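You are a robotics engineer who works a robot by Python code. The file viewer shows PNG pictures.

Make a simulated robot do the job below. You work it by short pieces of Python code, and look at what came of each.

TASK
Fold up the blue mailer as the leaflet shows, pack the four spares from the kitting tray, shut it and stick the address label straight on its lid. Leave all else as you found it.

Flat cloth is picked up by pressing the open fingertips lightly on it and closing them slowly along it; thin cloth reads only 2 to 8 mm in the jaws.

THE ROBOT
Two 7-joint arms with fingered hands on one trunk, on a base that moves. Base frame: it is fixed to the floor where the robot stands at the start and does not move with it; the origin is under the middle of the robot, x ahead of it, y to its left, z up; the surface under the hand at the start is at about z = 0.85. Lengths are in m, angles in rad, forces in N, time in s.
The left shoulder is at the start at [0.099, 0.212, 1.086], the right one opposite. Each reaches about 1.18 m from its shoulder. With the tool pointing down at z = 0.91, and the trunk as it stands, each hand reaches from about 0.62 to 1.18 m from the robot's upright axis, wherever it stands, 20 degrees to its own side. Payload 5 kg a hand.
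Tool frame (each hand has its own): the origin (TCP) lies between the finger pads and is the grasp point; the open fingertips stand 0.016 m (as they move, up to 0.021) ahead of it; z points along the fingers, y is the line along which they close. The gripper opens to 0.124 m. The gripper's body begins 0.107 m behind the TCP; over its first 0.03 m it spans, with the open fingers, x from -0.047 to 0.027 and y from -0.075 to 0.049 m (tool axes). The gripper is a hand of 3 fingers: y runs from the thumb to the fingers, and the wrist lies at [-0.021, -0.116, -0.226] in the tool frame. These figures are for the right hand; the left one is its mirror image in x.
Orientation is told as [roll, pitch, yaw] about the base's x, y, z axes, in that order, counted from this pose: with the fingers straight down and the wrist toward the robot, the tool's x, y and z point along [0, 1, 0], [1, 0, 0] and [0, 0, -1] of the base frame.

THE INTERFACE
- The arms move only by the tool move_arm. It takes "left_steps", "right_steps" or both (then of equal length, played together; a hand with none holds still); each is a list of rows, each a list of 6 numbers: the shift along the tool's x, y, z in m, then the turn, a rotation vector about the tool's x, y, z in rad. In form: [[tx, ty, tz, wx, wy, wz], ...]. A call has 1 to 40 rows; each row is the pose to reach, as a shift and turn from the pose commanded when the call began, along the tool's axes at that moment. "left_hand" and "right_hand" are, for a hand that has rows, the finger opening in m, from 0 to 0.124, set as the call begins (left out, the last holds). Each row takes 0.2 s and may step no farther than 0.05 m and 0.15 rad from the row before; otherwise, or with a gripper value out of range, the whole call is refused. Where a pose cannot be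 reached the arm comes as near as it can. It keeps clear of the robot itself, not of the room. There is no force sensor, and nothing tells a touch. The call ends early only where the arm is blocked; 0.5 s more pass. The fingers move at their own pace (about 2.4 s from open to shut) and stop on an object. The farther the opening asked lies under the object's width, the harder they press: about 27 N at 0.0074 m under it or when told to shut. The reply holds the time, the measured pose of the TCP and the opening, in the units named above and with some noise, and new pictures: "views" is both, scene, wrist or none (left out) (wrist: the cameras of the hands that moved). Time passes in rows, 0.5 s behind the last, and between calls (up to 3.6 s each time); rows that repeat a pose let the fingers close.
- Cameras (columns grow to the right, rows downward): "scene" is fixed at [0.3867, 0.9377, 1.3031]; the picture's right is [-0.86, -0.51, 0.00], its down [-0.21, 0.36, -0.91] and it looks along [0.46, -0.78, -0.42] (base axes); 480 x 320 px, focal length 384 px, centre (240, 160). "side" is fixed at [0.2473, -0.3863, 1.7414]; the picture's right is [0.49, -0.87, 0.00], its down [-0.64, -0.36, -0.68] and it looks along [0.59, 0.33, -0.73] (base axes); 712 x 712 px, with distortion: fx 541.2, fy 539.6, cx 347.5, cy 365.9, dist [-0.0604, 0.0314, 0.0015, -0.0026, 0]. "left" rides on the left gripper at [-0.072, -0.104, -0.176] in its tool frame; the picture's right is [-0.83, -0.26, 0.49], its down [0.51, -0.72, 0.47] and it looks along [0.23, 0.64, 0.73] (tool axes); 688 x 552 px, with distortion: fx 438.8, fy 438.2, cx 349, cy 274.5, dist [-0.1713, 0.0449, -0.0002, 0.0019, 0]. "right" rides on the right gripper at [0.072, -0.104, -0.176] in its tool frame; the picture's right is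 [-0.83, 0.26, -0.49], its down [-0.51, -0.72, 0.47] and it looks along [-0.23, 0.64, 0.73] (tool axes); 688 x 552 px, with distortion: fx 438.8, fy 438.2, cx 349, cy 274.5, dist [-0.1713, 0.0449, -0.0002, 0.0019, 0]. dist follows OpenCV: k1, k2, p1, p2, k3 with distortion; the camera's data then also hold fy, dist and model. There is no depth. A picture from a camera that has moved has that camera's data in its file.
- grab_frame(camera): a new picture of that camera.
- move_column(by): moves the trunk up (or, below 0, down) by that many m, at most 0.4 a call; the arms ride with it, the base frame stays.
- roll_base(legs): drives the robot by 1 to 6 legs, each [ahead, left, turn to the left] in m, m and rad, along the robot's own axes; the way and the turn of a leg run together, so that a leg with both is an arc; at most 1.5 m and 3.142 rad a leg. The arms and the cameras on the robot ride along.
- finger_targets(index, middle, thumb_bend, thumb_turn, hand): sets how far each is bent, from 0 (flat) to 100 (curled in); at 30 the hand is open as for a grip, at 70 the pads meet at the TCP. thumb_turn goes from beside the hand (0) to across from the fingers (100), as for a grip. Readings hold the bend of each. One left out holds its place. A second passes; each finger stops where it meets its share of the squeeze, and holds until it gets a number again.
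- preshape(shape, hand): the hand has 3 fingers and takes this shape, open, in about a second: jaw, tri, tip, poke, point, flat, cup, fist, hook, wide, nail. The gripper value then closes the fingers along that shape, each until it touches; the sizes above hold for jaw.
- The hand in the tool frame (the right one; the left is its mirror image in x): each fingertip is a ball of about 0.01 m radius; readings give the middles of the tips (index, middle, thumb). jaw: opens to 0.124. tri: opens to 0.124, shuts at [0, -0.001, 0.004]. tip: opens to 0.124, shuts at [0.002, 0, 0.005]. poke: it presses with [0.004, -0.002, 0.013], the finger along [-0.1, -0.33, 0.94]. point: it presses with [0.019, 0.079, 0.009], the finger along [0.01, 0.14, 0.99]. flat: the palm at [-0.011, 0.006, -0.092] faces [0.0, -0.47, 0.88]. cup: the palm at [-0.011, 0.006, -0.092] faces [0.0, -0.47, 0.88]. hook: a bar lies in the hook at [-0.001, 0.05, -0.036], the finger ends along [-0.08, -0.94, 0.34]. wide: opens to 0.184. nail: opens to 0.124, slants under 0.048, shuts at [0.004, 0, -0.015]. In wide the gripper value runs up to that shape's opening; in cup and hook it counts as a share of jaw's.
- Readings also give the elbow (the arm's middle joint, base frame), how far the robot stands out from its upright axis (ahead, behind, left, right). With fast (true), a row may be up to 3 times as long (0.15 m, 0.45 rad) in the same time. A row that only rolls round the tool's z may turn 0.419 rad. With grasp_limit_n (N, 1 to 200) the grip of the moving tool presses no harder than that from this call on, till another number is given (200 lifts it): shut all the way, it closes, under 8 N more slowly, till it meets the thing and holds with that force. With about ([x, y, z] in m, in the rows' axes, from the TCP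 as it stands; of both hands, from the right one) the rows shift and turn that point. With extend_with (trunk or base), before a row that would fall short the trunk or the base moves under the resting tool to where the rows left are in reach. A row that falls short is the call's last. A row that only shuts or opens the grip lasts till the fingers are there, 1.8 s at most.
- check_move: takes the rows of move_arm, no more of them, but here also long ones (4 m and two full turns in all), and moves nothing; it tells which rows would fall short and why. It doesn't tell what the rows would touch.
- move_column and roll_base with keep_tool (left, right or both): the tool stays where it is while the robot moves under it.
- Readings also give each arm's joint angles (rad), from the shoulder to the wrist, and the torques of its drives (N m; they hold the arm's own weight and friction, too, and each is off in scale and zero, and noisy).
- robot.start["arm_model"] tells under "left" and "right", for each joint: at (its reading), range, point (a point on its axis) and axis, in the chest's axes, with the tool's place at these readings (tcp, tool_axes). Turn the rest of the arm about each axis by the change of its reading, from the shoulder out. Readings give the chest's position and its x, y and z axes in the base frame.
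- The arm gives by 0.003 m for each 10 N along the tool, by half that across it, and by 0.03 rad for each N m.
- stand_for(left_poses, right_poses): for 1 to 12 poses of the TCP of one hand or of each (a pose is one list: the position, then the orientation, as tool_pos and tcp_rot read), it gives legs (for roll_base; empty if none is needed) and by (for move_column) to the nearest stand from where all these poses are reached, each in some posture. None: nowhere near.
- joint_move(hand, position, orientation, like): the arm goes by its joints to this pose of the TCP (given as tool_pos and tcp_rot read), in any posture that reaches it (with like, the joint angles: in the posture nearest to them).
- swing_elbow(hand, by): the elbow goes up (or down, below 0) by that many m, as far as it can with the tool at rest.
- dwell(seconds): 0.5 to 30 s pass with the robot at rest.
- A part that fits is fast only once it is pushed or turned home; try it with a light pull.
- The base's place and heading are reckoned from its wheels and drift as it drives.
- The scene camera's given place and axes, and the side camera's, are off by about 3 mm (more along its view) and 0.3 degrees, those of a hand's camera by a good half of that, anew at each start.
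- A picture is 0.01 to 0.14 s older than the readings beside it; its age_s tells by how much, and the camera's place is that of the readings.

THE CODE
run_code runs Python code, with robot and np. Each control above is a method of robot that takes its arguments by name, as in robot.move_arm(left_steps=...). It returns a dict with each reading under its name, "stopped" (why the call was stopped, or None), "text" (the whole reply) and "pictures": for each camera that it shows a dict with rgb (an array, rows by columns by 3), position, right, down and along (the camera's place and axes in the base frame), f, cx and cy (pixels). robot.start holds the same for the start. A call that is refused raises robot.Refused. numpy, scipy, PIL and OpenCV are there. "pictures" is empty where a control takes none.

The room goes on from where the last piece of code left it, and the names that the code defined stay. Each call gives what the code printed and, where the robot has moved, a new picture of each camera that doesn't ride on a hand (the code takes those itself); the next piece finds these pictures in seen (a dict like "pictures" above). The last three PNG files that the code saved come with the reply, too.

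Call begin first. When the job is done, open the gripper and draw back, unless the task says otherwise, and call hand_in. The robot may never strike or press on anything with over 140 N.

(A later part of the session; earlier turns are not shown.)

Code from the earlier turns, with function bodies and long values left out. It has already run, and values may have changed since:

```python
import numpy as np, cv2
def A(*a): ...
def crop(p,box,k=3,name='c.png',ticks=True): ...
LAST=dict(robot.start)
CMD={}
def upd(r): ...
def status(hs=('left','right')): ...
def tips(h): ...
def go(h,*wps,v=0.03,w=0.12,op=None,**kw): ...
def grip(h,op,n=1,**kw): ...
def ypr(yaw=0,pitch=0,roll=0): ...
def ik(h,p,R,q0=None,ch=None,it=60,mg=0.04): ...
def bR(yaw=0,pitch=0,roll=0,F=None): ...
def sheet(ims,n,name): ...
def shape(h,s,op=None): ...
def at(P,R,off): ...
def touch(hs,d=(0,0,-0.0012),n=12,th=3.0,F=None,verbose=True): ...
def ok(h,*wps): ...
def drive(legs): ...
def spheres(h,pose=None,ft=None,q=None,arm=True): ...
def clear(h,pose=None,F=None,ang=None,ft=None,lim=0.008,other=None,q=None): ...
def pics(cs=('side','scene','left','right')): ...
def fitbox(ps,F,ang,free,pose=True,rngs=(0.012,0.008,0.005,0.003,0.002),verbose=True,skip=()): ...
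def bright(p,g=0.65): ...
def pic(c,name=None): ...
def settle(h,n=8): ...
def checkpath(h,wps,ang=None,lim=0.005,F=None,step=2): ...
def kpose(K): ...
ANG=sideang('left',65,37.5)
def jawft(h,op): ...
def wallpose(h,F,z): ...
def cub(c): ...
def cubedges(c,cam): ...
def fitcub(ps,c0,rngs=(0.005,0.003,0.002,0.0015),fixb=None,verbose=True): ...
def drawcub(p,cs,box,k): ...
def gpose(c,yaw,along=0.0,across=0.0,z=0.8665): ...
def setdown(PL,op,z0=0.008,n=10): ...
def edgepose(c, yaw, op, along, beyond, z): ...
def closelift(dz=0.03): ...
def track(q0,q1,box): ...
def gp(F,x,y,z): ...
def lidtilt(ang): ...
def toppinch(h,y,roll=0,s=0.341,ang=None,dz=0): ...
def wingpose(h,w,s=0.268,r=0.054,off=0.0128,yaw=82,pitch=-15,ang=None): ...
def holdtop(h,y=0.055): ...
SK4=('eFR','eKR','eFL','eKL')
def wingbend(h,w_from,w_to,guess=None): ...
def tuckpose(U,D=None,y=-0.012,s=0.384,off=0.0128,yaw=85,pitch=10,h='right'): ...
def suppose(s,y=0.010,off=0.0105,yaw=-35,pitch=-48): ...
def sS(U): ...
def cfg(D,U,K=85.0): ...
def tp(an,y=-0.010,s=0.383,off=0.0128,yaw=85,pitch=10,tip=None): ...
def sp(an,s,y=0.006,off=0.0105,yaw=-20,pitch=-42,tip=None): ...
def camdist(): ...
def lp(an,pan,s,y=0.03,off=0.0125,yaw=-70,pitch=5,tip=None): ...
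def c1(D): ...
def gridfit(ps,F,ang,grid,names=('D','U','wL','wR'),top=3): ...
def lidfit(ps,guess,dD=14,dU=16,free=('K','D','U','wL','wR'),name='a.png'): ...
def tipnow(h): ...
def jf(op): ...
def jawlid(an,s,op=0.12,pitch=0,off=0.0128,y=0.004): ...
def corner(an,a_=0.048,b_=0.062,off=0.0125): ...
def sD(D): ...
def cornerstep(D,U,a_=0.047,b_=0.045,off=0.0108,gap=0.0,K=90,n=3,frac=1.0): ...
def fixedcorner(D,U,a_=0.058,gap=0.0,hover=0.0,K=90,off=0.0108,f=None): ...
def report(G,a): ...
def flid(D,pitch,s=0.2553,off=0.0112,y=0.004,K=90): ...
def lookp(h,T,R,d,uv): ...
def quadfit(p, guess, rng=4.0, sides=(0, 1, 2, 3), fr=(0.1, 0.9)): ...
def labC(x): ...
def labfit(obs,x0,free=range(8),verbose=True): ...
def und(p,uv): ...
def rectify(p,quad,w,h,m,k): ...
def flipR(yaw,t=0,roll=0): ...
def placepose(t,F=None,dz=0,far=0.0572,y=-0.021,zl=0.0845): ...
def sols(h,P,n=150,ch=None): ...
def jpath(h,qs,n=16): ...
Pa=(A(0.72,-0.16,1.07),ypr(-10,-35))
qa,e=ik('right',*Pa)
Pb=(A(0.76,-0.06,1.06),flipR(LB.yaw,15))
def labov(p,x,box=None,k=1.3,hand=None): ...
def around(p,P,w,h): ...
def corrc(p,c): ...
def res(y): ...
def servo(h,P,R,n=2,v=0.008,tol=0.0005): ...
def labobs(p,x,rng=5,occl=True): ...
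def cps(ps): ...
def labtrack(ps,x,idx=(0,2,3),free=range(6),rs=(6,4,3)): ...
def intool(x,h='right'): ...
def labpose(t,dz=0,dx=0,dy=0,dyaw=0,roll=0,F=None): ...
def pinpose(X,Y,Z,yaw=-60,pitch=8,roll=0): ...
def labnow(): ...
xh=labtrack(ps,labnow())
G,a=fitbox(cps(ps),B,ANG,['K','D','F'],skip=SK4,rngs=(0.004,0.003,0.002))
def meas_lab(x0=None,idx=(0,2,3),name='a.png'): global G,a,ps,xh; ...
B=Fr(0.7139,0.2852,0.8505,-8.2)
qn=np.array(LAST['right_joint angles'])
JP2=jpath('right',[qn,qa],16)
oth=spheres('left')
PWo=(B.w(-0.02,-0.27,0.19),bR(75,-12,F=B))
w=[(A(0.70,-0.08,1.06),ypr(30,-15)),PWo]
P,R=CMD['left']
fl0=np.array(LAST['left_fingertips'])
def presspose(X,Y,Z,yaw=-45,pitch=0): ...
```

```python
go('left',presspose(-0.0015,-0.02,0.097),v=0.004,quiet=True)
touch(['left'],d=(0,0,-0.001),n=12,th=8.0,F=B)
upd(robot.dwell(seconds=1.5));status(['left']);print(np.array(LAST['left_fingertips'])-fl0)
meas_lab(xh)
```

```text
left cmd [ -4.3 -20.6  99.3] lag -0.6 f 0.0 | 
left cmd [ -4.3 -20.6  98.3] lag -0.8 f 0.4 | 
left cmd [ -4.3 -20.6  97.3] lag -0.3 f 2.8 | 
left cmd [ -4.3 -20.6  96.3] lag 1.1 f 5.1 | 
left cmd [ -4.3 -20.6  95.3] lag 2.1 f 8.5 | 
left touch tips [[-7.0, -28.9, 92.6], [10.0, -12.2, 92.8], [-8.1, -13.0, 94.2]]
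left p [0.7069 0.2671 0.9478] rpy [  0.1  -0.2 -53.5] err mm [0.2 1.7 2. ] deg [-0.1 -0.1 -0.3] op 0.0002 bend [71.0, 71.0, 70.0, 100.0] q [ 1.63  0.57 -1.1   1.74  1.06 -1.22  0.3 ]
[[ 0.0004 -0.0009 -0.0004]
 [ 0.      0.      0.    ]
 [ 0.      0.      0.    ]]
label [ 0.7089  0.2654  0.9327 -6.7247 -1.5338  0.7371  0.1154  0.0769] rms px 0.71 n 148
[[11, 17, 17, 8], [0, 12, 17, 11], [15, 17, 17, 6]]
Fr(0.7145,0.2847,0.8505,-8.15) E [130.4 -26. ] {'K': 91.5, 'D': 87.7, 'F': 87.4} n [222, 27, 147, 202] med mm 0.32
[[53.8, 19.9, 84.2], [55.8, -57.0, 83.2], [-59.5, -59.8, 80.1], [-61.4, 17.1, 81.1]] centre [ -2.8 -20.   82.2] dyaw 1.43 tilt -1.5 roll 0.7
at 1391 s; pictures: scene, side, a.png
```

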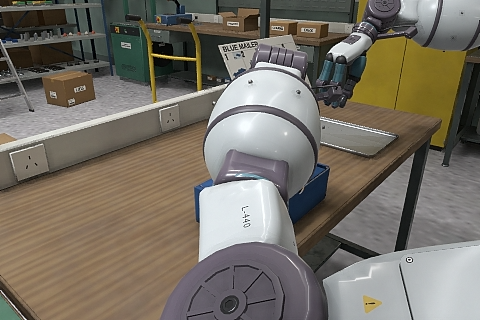

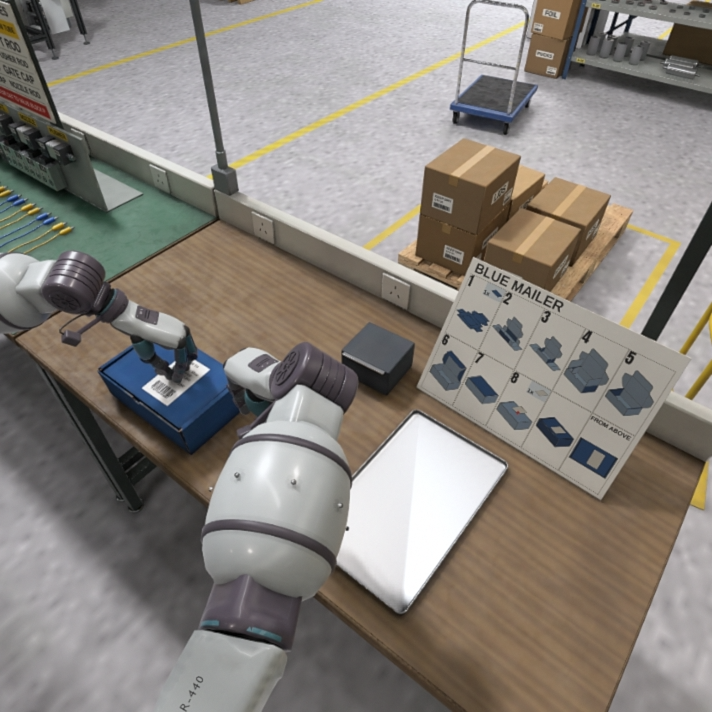

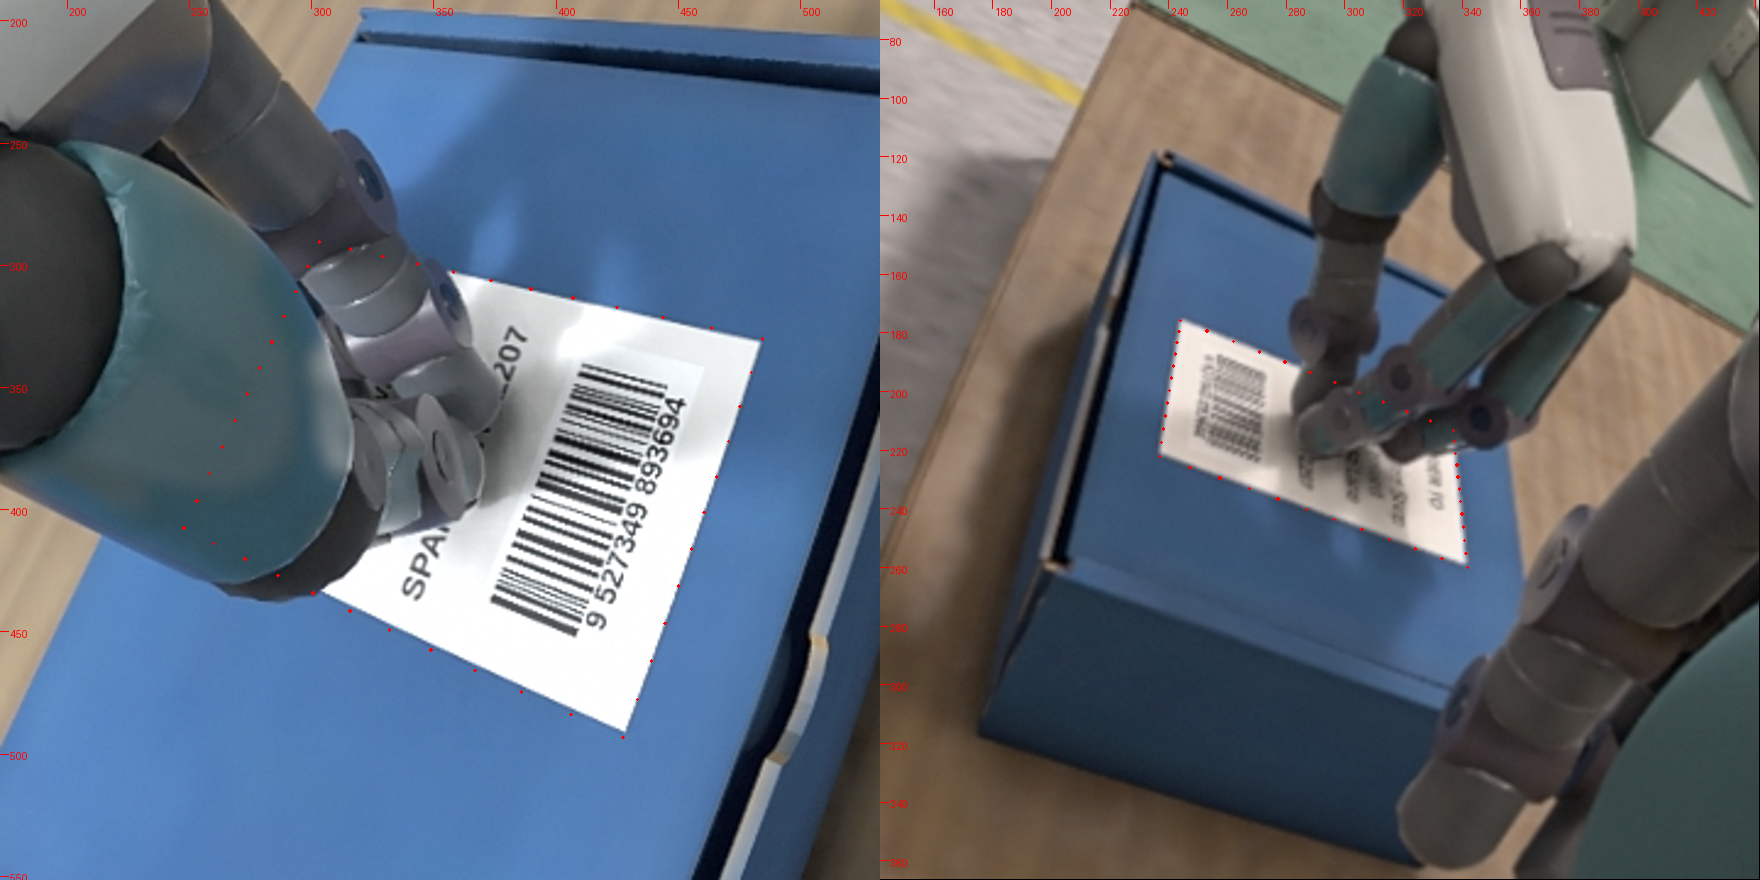

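```python
P,R=CMD['left'];go('left',(P+A(0,0,-0.001),R),v=0.001,quiet=True);upd(robot.dwell(seconds=1.0))
def lift(dz=0.012):
    P,R=CMD['left'];go('left',(P+A(0,0,dz),R),v=0.004,quiet=True)
lift(0.013)
spots=[(0.036,-0.038),(0.036,-0.001),(-0.002,-0.001),(-0.043,-0.003),(-0.043,-0.040),(-0.002,-0.039),(-0.022,-0.021),(0.018,-0.02)]
for X,Y in spots:
    zc=0.0939+0.026*(X+0.002)
    go('left',presspose(X,Y,zc+0.009),v=0.015,quiet=True);go('left',presspose(X,Y,zc+0.003),v=0.003,quiet=True)
    t0=None
    r=touch(['left'],d=(0,0,-0.001),n=8,th=9.0,F=B,verbose=False)
    print('  cmd depth %.1f'%((zc-B.l(CMD['left'][0]+CMD['left'][1]@fl0.mean(0))[2])*1000))
    upd(robot.dwell(seconds=1.0));lift(0.013)
go('left',presspose(0.03,0.05,0.17),v=0.02);print(camdist())
meas_lab(xh);print(a)
```

```text
left touch tips [[30.6, -48.3, 93.5], [47.5, -31.6, 93.7], [29.5, -32.5, 95.1]]
  cmd depth 5.0
left touch tips [[31.1, -11.0, 92.7], [48.0, 5.7, 93.0], [30.0, 4.9, 94.3]]
  cmd depth 4.0
left touch tips [[-7.5, -11.1, 92.5], [9.4, 5.6, 92.8], [-8.6, 4.8, 94.1]]
  cmd depth 5.0
left touch tips [[-48.6, -13.8, 91.4], [-31.6, 2.9, 91.6], [-49.6, 2.1, 93.0]]
  cmd depth 5.0
left touch tips [[-48.6, -50.2, 91.1], [-31.6, -33.5, 91.3], [-49.7, -34.4, 92.7]]
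  cmd depth 6.0
left touch tips [[-7.0, -50.2, 92.3], [9.9, -33.5, 92.6], [-8.1, -34.4, 93.9]]
  cmd depth 4.0
left touch tips [[-28.5, -31.8, 90.8], [-11.5, -15.1, 91.0], [-29.6, -15.9, 92.4]]
  cmd depth 4.0
left touch tips [[12.2, -29.9, 92.9], [29.1, -13.2, 93.2], [11.1, -14.0, 94.5]]
  cmd depth 4.0
left p [0.748  0.3307 1.0246] rpy [  0.1  -0.1 -53.4] err mm [ 0.1  0.5 -0.2] deg [ 0.  -0.1 -0.2] op 0.0002 bend [71.0, 71.0, 71.0, 100.0] q [ 1.71  0.64 -1.03  1.69  1.21 -1.28  0.17]
0.187
label [ 0.7086  0.2644  0.9332 -6.8183 -0.7759  0.9916  0.1154  0.0769] rms px 0.74 n 204
[[17, 17, 17, 17], [17, 17, 17, 17], [17, 17, 17, 17]]
Fr(0.7143,0.2845,0.8505,-8.23) E [130.2 -26.3] {'K': 91.5, 'D': 87.7, 'F': 86.6} n [263, 79, 189, 245] med mm 0.38
[[53.9, 19.2, 84.1], [55.9, -57.7, 82.8], [-59.5, -60.5, 81.3], [-61.4, 16.4, 82.6]] centre [ -2.8 -20.7  82.7] dyaw 1.41 tilt -0.8 roll 1.0
{'F': 86.64780050768792, 'K': 91.54081448203115, 'D': 87.74926000259713, 'U': 89, 'eKL': 90, 'eKR': 90, 'wL': 91, 'wR': 91, 'eFR': 90, 'eFL': 90, 'SL': 89.3, 'TL': 90, 'IL': 90, 'SR': 89.3, 'TR': 90, 'IR': 90}
at 1457 s; pictures: scene, side, a.png
```

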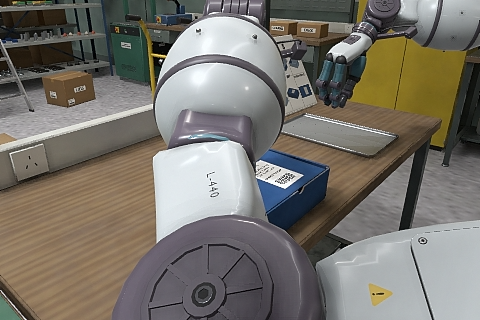

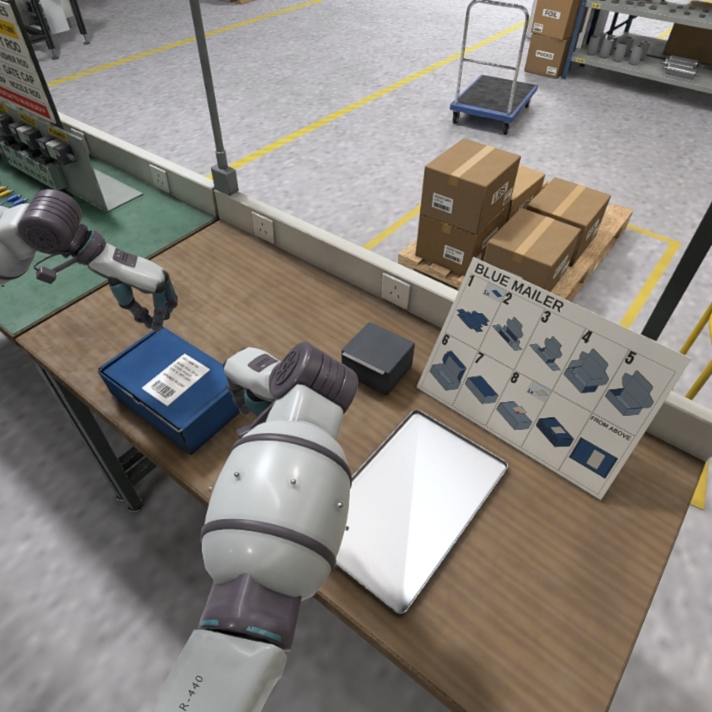

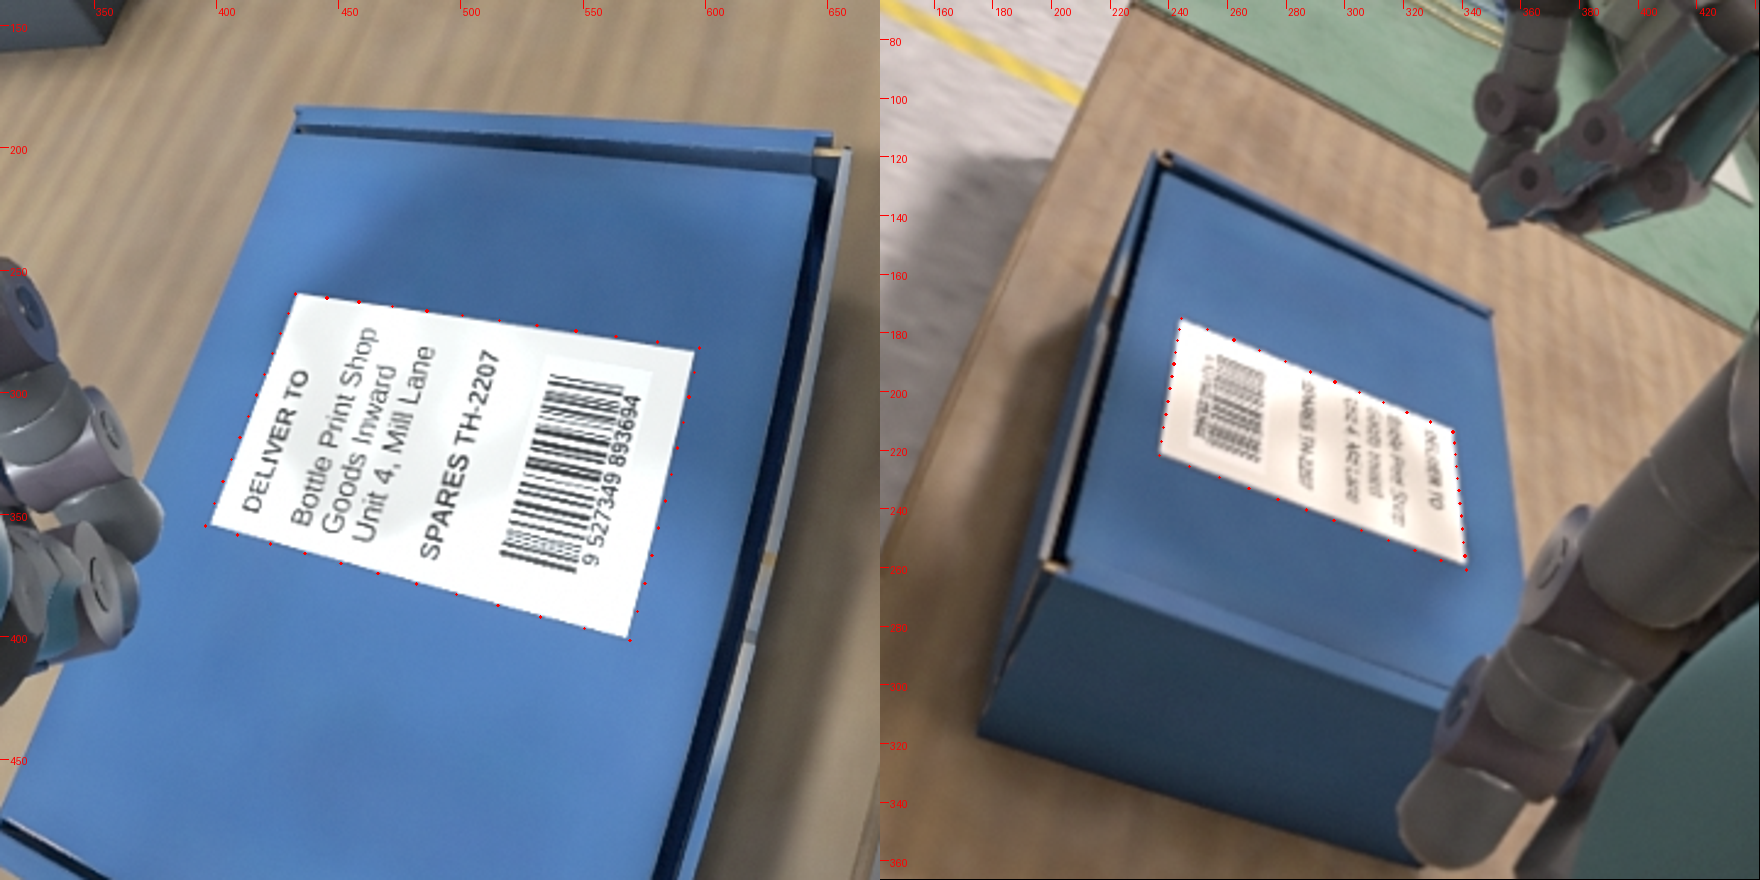

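```python
r0=pic('right');s0=pic('side')
X,Y=-0.043,-0.022;zc=0.0939+0.026*(X+0.002)
go('left',presspose(X,Y,zc+0.012),v=0.02,quiet=True);go('left',presspose(X,Y,zc+0.003),v=0.003,quiet=True)
touch(['left'],d=(0,0,-0.0006),n=10,th=1.8,F=B)
P,R=CMD['left'];go('left',(P+B.R@A(0,0.005,0),R),v=0.001);print((B.l(tips('left'))*1000).round(1))
r1=pic('right')
lift(0.012);go('left',presspose(0.03,0.05,0.17),v=0.02,quiet=True)
r2=pic('right');s2=pic('side')
def shift(a_,b_,box):
    f=lambda p:cv2.cvtColor(p['rgb'],cv2.COLOR_RGB2GRAY)[box[1]:box[3],box[0]:box[2]].astype(np.float32)
    W=np.eye(2,3,dtype=np.float32);c,W=cv2.findTransformECC(f(a_),f(b_),W,cv2.MOTION_TRANSLATION,(3,100,1e-6),None,3);return W[:,2].round(2),round(c,3)
print('label near edge',shift(r0,r2,(232,170,272,232)),'label far',shift(r0,r2,(305,205,345,262)),'box corner',shift(r0,r2,(190,240,225,275)),'box far corner',shift(r0,r2,(222,108,255,135)))
sheet([crop(bright(r,0.8),(170,100,370,290),3,None) for r in (r0,r1,r2)],3,'a.png')
```

```text
left cmd [-45.8 -22.6  99. ] lag -0.3 f -0.2 | 
left cmd [-45.8 -22.6  98.4] lag -2.4 f 0.0 | 
left cmd [-45.8 -22.6  97.8] lag 0.1 f -0.2 | 
left cmd [-45.8 -22.6  97.2] lag -0.9 f -0.2 | 
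left cmd [-45.8 -22.6  96.6] lag -0.2 f 0.7 | 
left cmd [-45.8 -22.6  96. ] lag 0.2 f 1.8 | 
left cmd [-45.8 -22.6  95.4] lag 0.8 f 3.3 | 
left touch tips [[-48.2, -32.4, 91.4], [-31.3, -15.7, 91.6], [-50.4, -17.5, 94.7]]
left p [0.6674 0.2732 0.9469] rpy [  0.   -0.2 -53.6] err mm [ 1.3 -1.1  1. ] deg [-0.2 -0.1 -0.4] op 0.0002 bend [71.0, 71.0, 71.0, 100.0] q [ 1.6   0.61 -1.1   1.86  1.03 -1.24  0.37]
[[-47.  -28.5  91.6]
 [-30.  -11.8  91.8]
 [-49.2 -13.6  94.9]]
label near edge (array([-0.03, -0.4 ], dtype=float32), 0.996) label far (array([-0.11, -0.41], dtype=float32), 0.988) box corner (array([-0.1 , -0.46], dtype=float32), 0.982) box far corner (array([ 0.04, -0.24], dtype=float32), 0.986)
at 1468 s; pictures: scene, side, a.png
```

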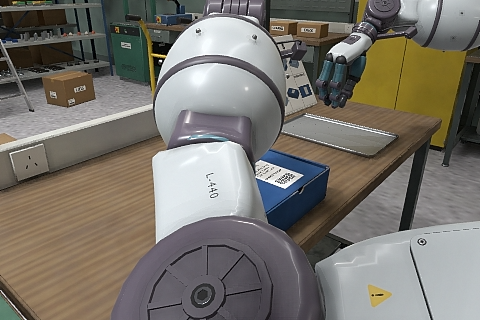

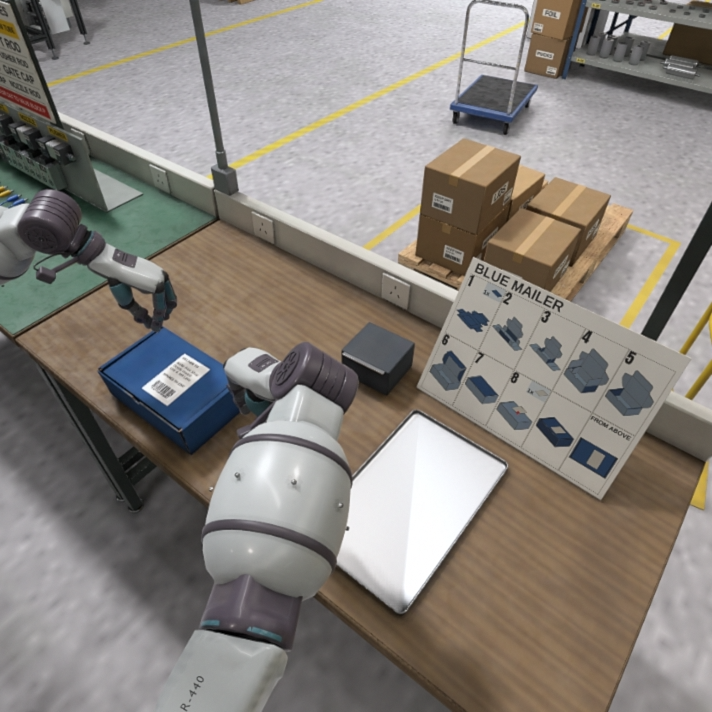

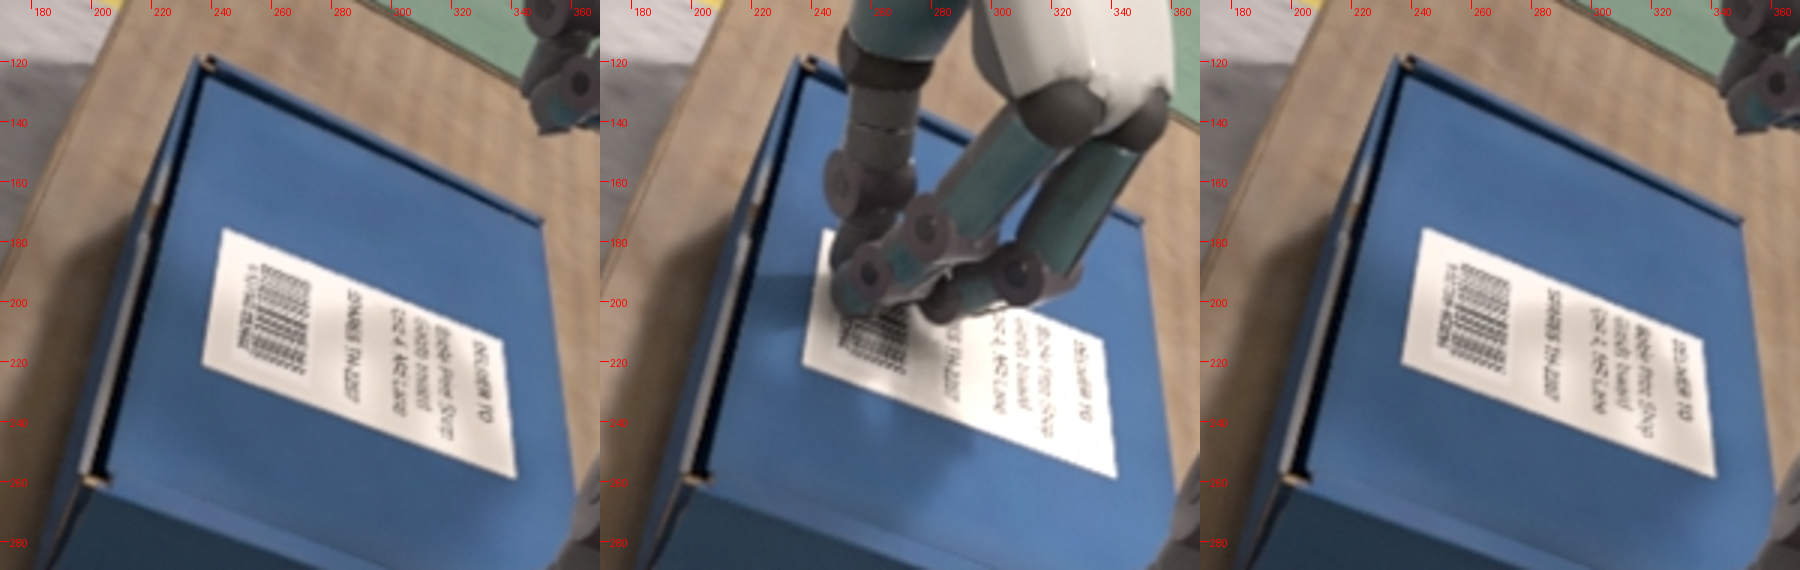

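```python
wl=(B.w(-0.02,0.08,0.25),bR(-20,-10,F=B));wr=(B.w(-0.02,-0.30,0.25),bR(25,-10,F=B))
print(checkpath('left',[wl],ANG,0.04),checkpath('right',[wr],ANG,0.04))
go('left',wl,v=0.025,op=0.124,grasp_limit_n=25);print(camdist())
shape('right','jaw',0.124);go('right',wr,v=0.03,op=0.124)
print(camdist(),LAST['left_elbow'],LAST['right_elbow'])
for k in LAST:
    if 'out' in k or 'stand' in k or 'base' in k or 'head' in k: print(k,LAST[k])
print(LAST['text'][:1500])
st=robot.start['pictures']['side'];sn=pic('side')
sheet([crop(st,(0,200,712,712),1.3,None),crop(sn,(0,200,712,712),1.3,None)],2,'a.png')
```

```text
True True
left p [0.7067 0.3671 1.101 ] rpy [ -0.1 -10.5 -28.1] err mm [ 1.2 -0.1  0.5] deg [-0.3 -0.4  0.1] op 0.1237 bend [30.0, 30.0, 33.0, 97.0] q [ 1.72  0.76 -0.98  2.02  0.89 -1.4   0.78]
0.141
right p [ 0.6533 -0.0084  1.0998] rpy [  0.1 -10.   16.7] err mm [ 2.   0.5 -0.7] deg [ 0.1  0.  -0. ] op 0.1172 bend [30.0, 30.0, 33.0, 97.0] q [ 2.18  1.16 -1.56  1.88  1.42 -0.88  0.33]
0.141 [0.4527, 0.8452, 1.1278] [0.1182, -0.2697, 1.2546]
robot x, y, heading [-0.0622, 0.4097, -0.176]
stands out [0.866, 0.262, 0.611, 0.718]
right joints allow a turn about the tool's z of [2.618, -3.142]
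left joints allow a turn about the tool's z of [3.665, -2.094]
left hand out of reach, approached as far as the arm can row 9 (row 9: joint 1, 6 at its end (1 is at the shoulder); short by 0.015 m and 0.087 rad)
t: 1473.5
left_tool_pos: [0.7066, 0.3662, 1.1003]
left_tcp_rot: [-0.002, -0.181, -0.493]
left_opening: 0.1237
left_shape: jaw
left_bend: [30.0, 30.0, 30.0, 97.0]
left_fingertips: [[-0.0091, 0.071, 0.0042], [0.016, 0.0711, 0.0047], [-0.0012, -0.0726, 0.001]]
left_joint angles: [1.716, 0.761, -0.981, 2.012, 0.894, -1.398, 0.771]
left_joint torques: [42.5, 4.2, 19.59, 5.54, -0.55, 1.12, -0.76]
left_elbow: [0.4527, 0.8452, 1.1278]
right_tool_pos: [0.6533, -0.0084, 1.0998]
right_tcp_rot: [0.002, -0.175, 0.292]
right_opening: 0.1172
right_shape: jaw
right_bend: [30.0, 30.0, 33.0, 97.0]
right_fingertips: [[0.0094, 0.0712, 0.0037], [-0.0165, 0.0704, 0.0055], [0.0003, -0.0718, 0.0015]]
right_joint angles: [2.176, 1.164, -1.562, 1.881, 1.417, -0.878, 0.326]
right_joint torques: [31.86, -2.87, 20.13, 1.04, -0.47, 2.19, 0.14]
right_elbow: [0.1182, -0.2697, 1.2546]
right joints allow a turn about the tool's z of: [2.618, -3.142]
trunk travel left (down, up): [-0.422, 0.141]
robot x, y, heading: [-0.0622, 0.4097, -0.176]
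stands out: [0.866, 0.262, 0.611, 0.718]
chest position: [-0.0044, 0.4002, 1.2387]
chest axes: [[0.8695, -0.158, -0.468], [0.1787, 0.9839, -0.0002], [0.4605, -0.0835, 0.8838]]
at 1474 s; pictures: scene, side, a.png
```

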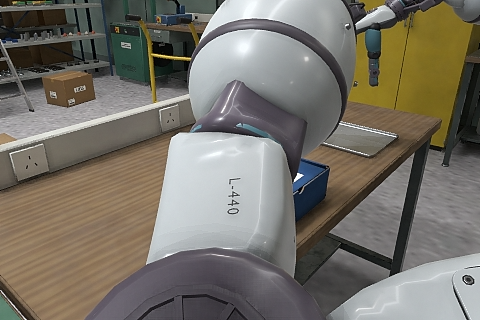

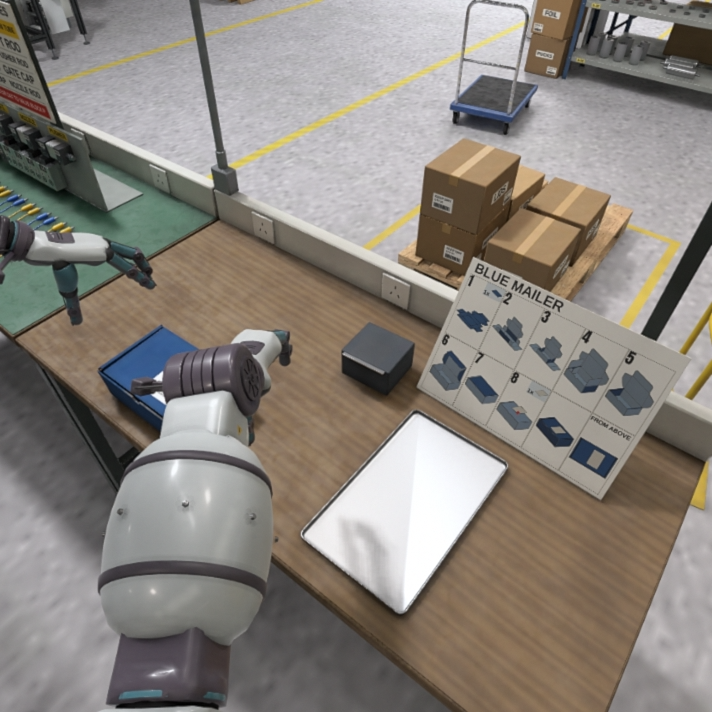

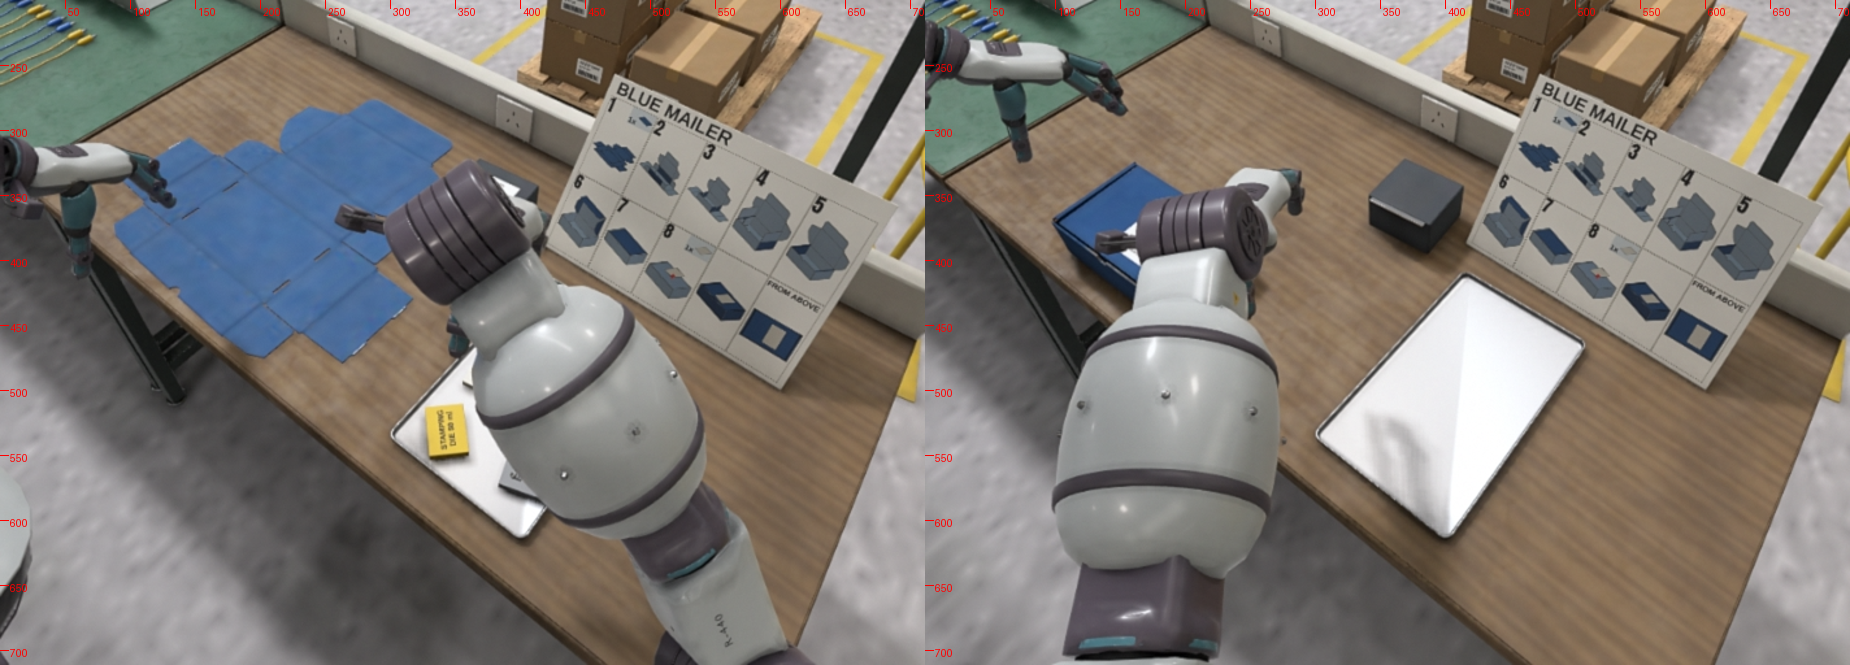

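```python
print(drive([[-0.14,-0.10,0.0]]));print(LAST['robot x, y, heading'],LAST['stopped'],camdist())
upd(robot.dwell(seconds=10));status()
ps=pics();q=cps(ps)
G,a=fitbox(q,B,ANG,['K','D','F','SL','SR'],skip=SK4,rngs=(0.005,0.003,0.002))
ims=[crop(bright(ps[0],0.8),(80,300,280,470),4.4,None),crop(bright(ps[1],0.8),(170,120,370,290),4.4,None)]
for i in (2,3): ims.append(crop(bright(ps[i],0.8),around(ps[i],B.w(0,0,0.06),400,340),2.2,None))
sheet(ims,2,'a.png')
```

```text
[-0.2129, 0.34, -0.179] None [0.865, 0.263, 0.61, 0.719]
None
[-0.213, 0.34, -0.179] None 0.186
left p [0.5523 0.296  1.1003] rpy [ -0.1 -10.2 -28.2] err mm [ 0.4  0.2 -0.3] deg [-0.  0. -0.] op 0.1237 bend [30.0, 30.0, 30.0, 97.0] q [ 1.72  0.76 -0.98  2.01  0.89 -1.4   0.77]
right p [ 0.4999 -0.0787  1.0996] rpy [ 0.1 -9.9 16.8] err mm [ 0.4  0.2 -0.2] deg [-0.   0.1  0. ] op 0.1172 bend [30.0, 30.0, 33.0, 97.0] q [ 2.18  1.16 -1.56  1.88  1.42 -0.88  0.32]
Fr(0.7147,0.2864,0.8505,-7.97) E [130.3 -24.3] {'K': 92.1, 'D': 87.0, 'F': 86.6, 'SL': 89.6, 'SR': 89.4} n [272, 276, 167, 280] med mm 0.49
at 1489 s; pictures: scene, side, a.png
```

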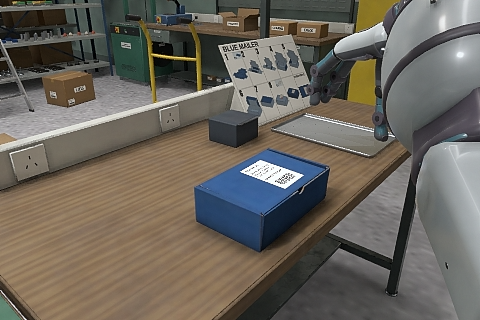

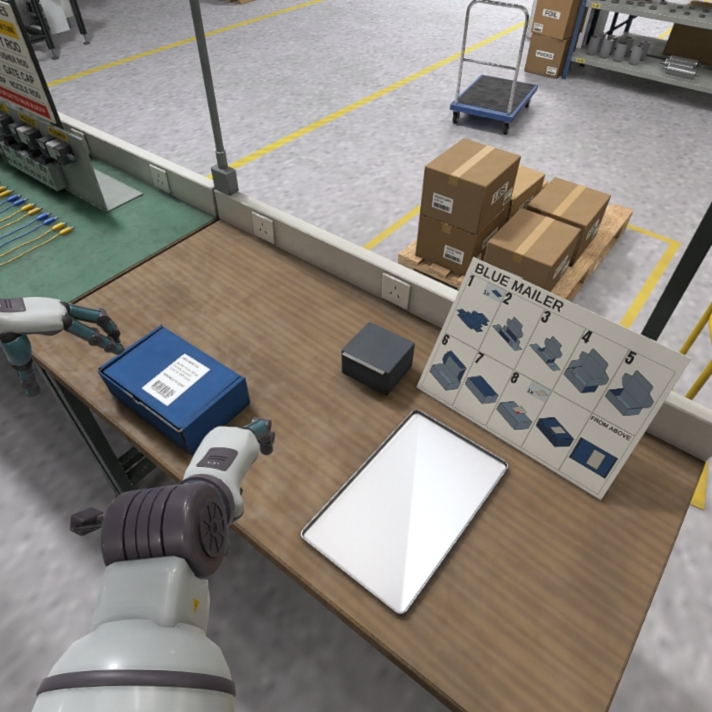

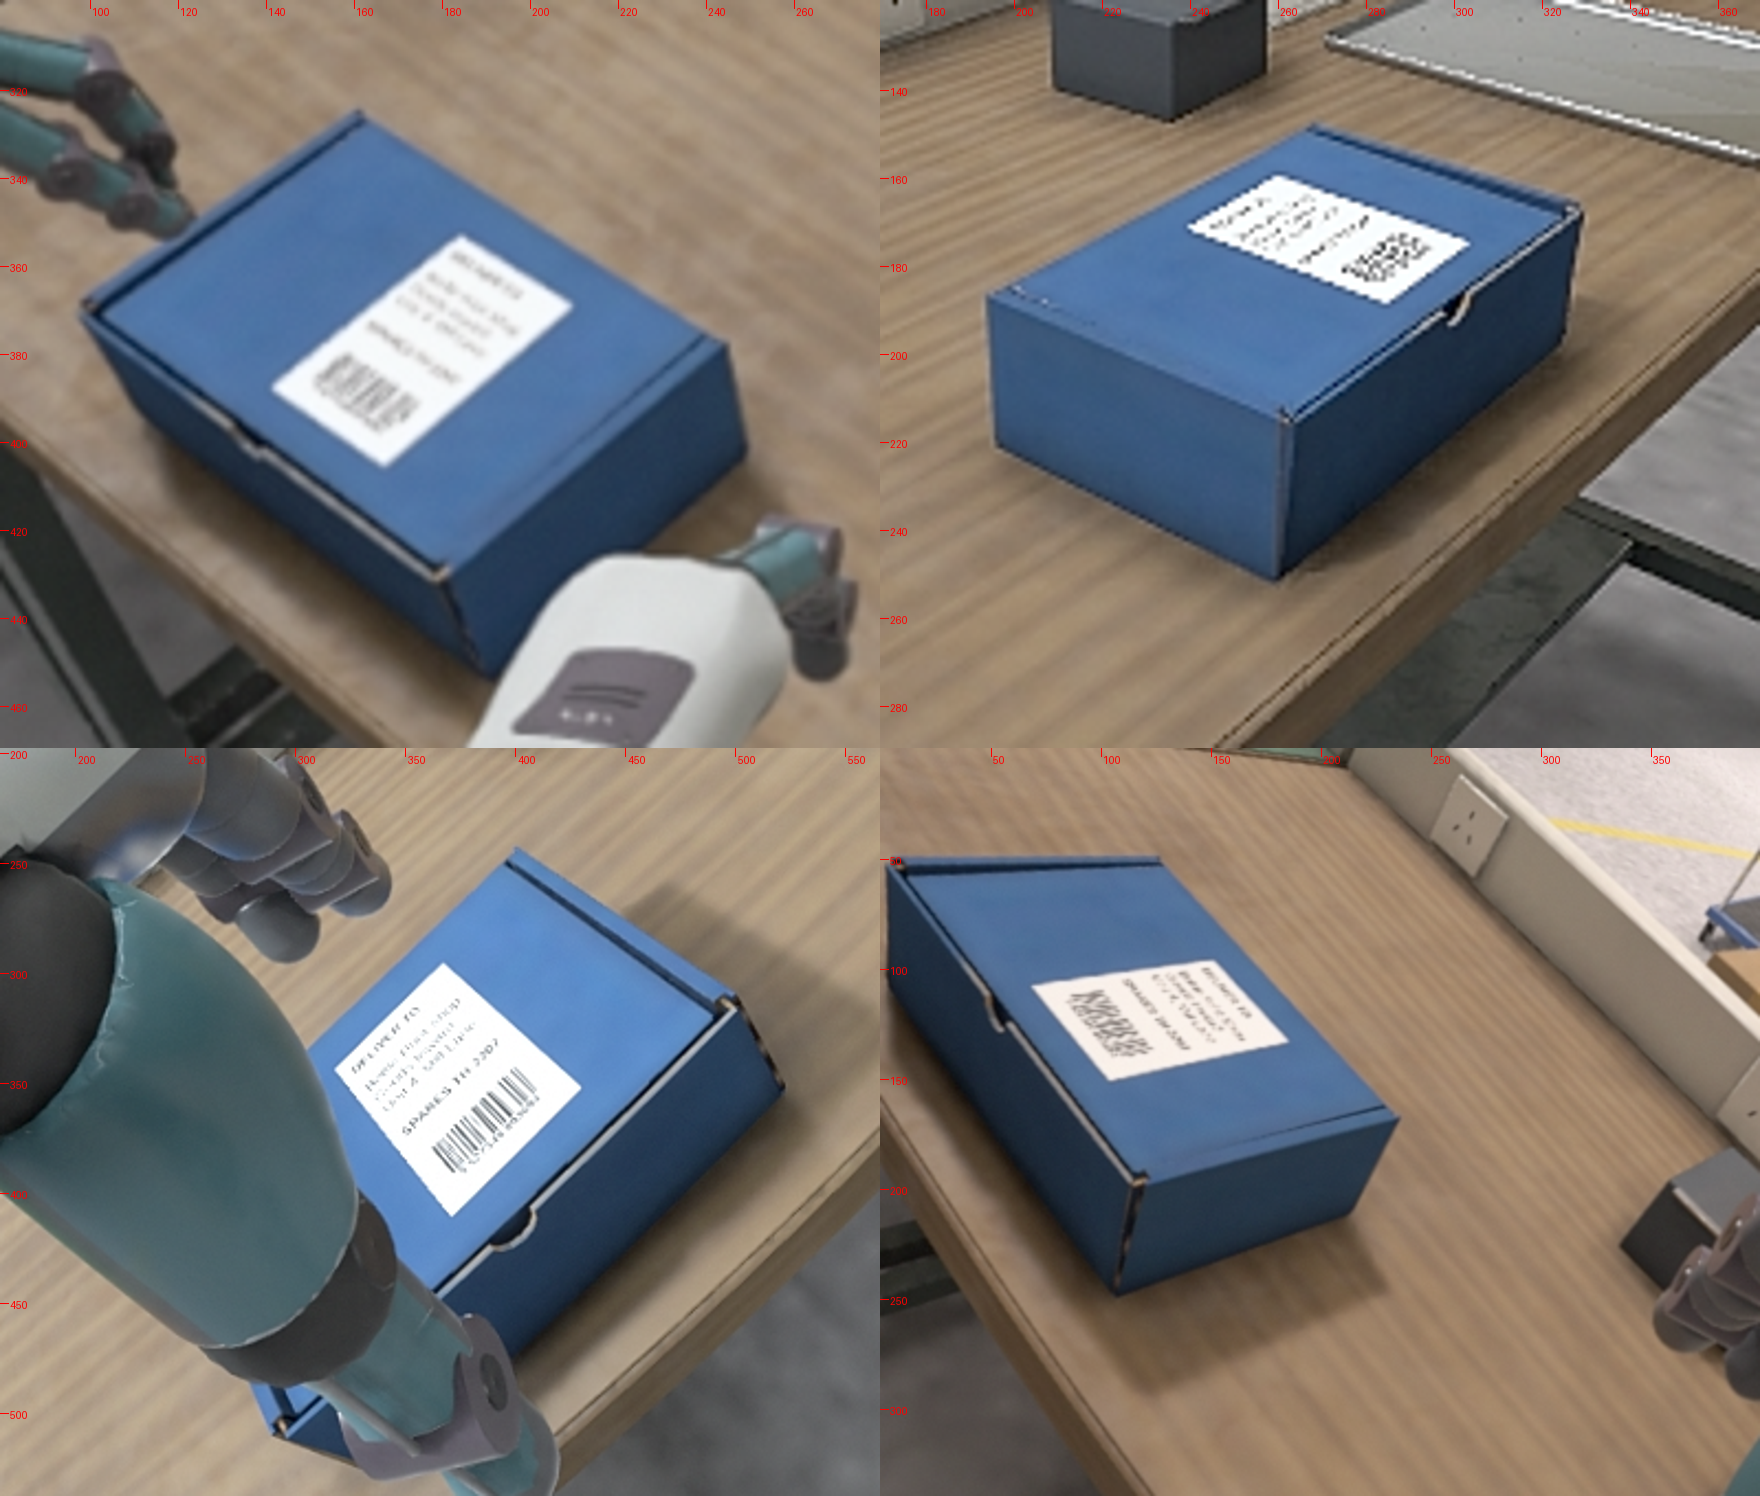

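Request:
hand_in()

```text
Handed in.
```

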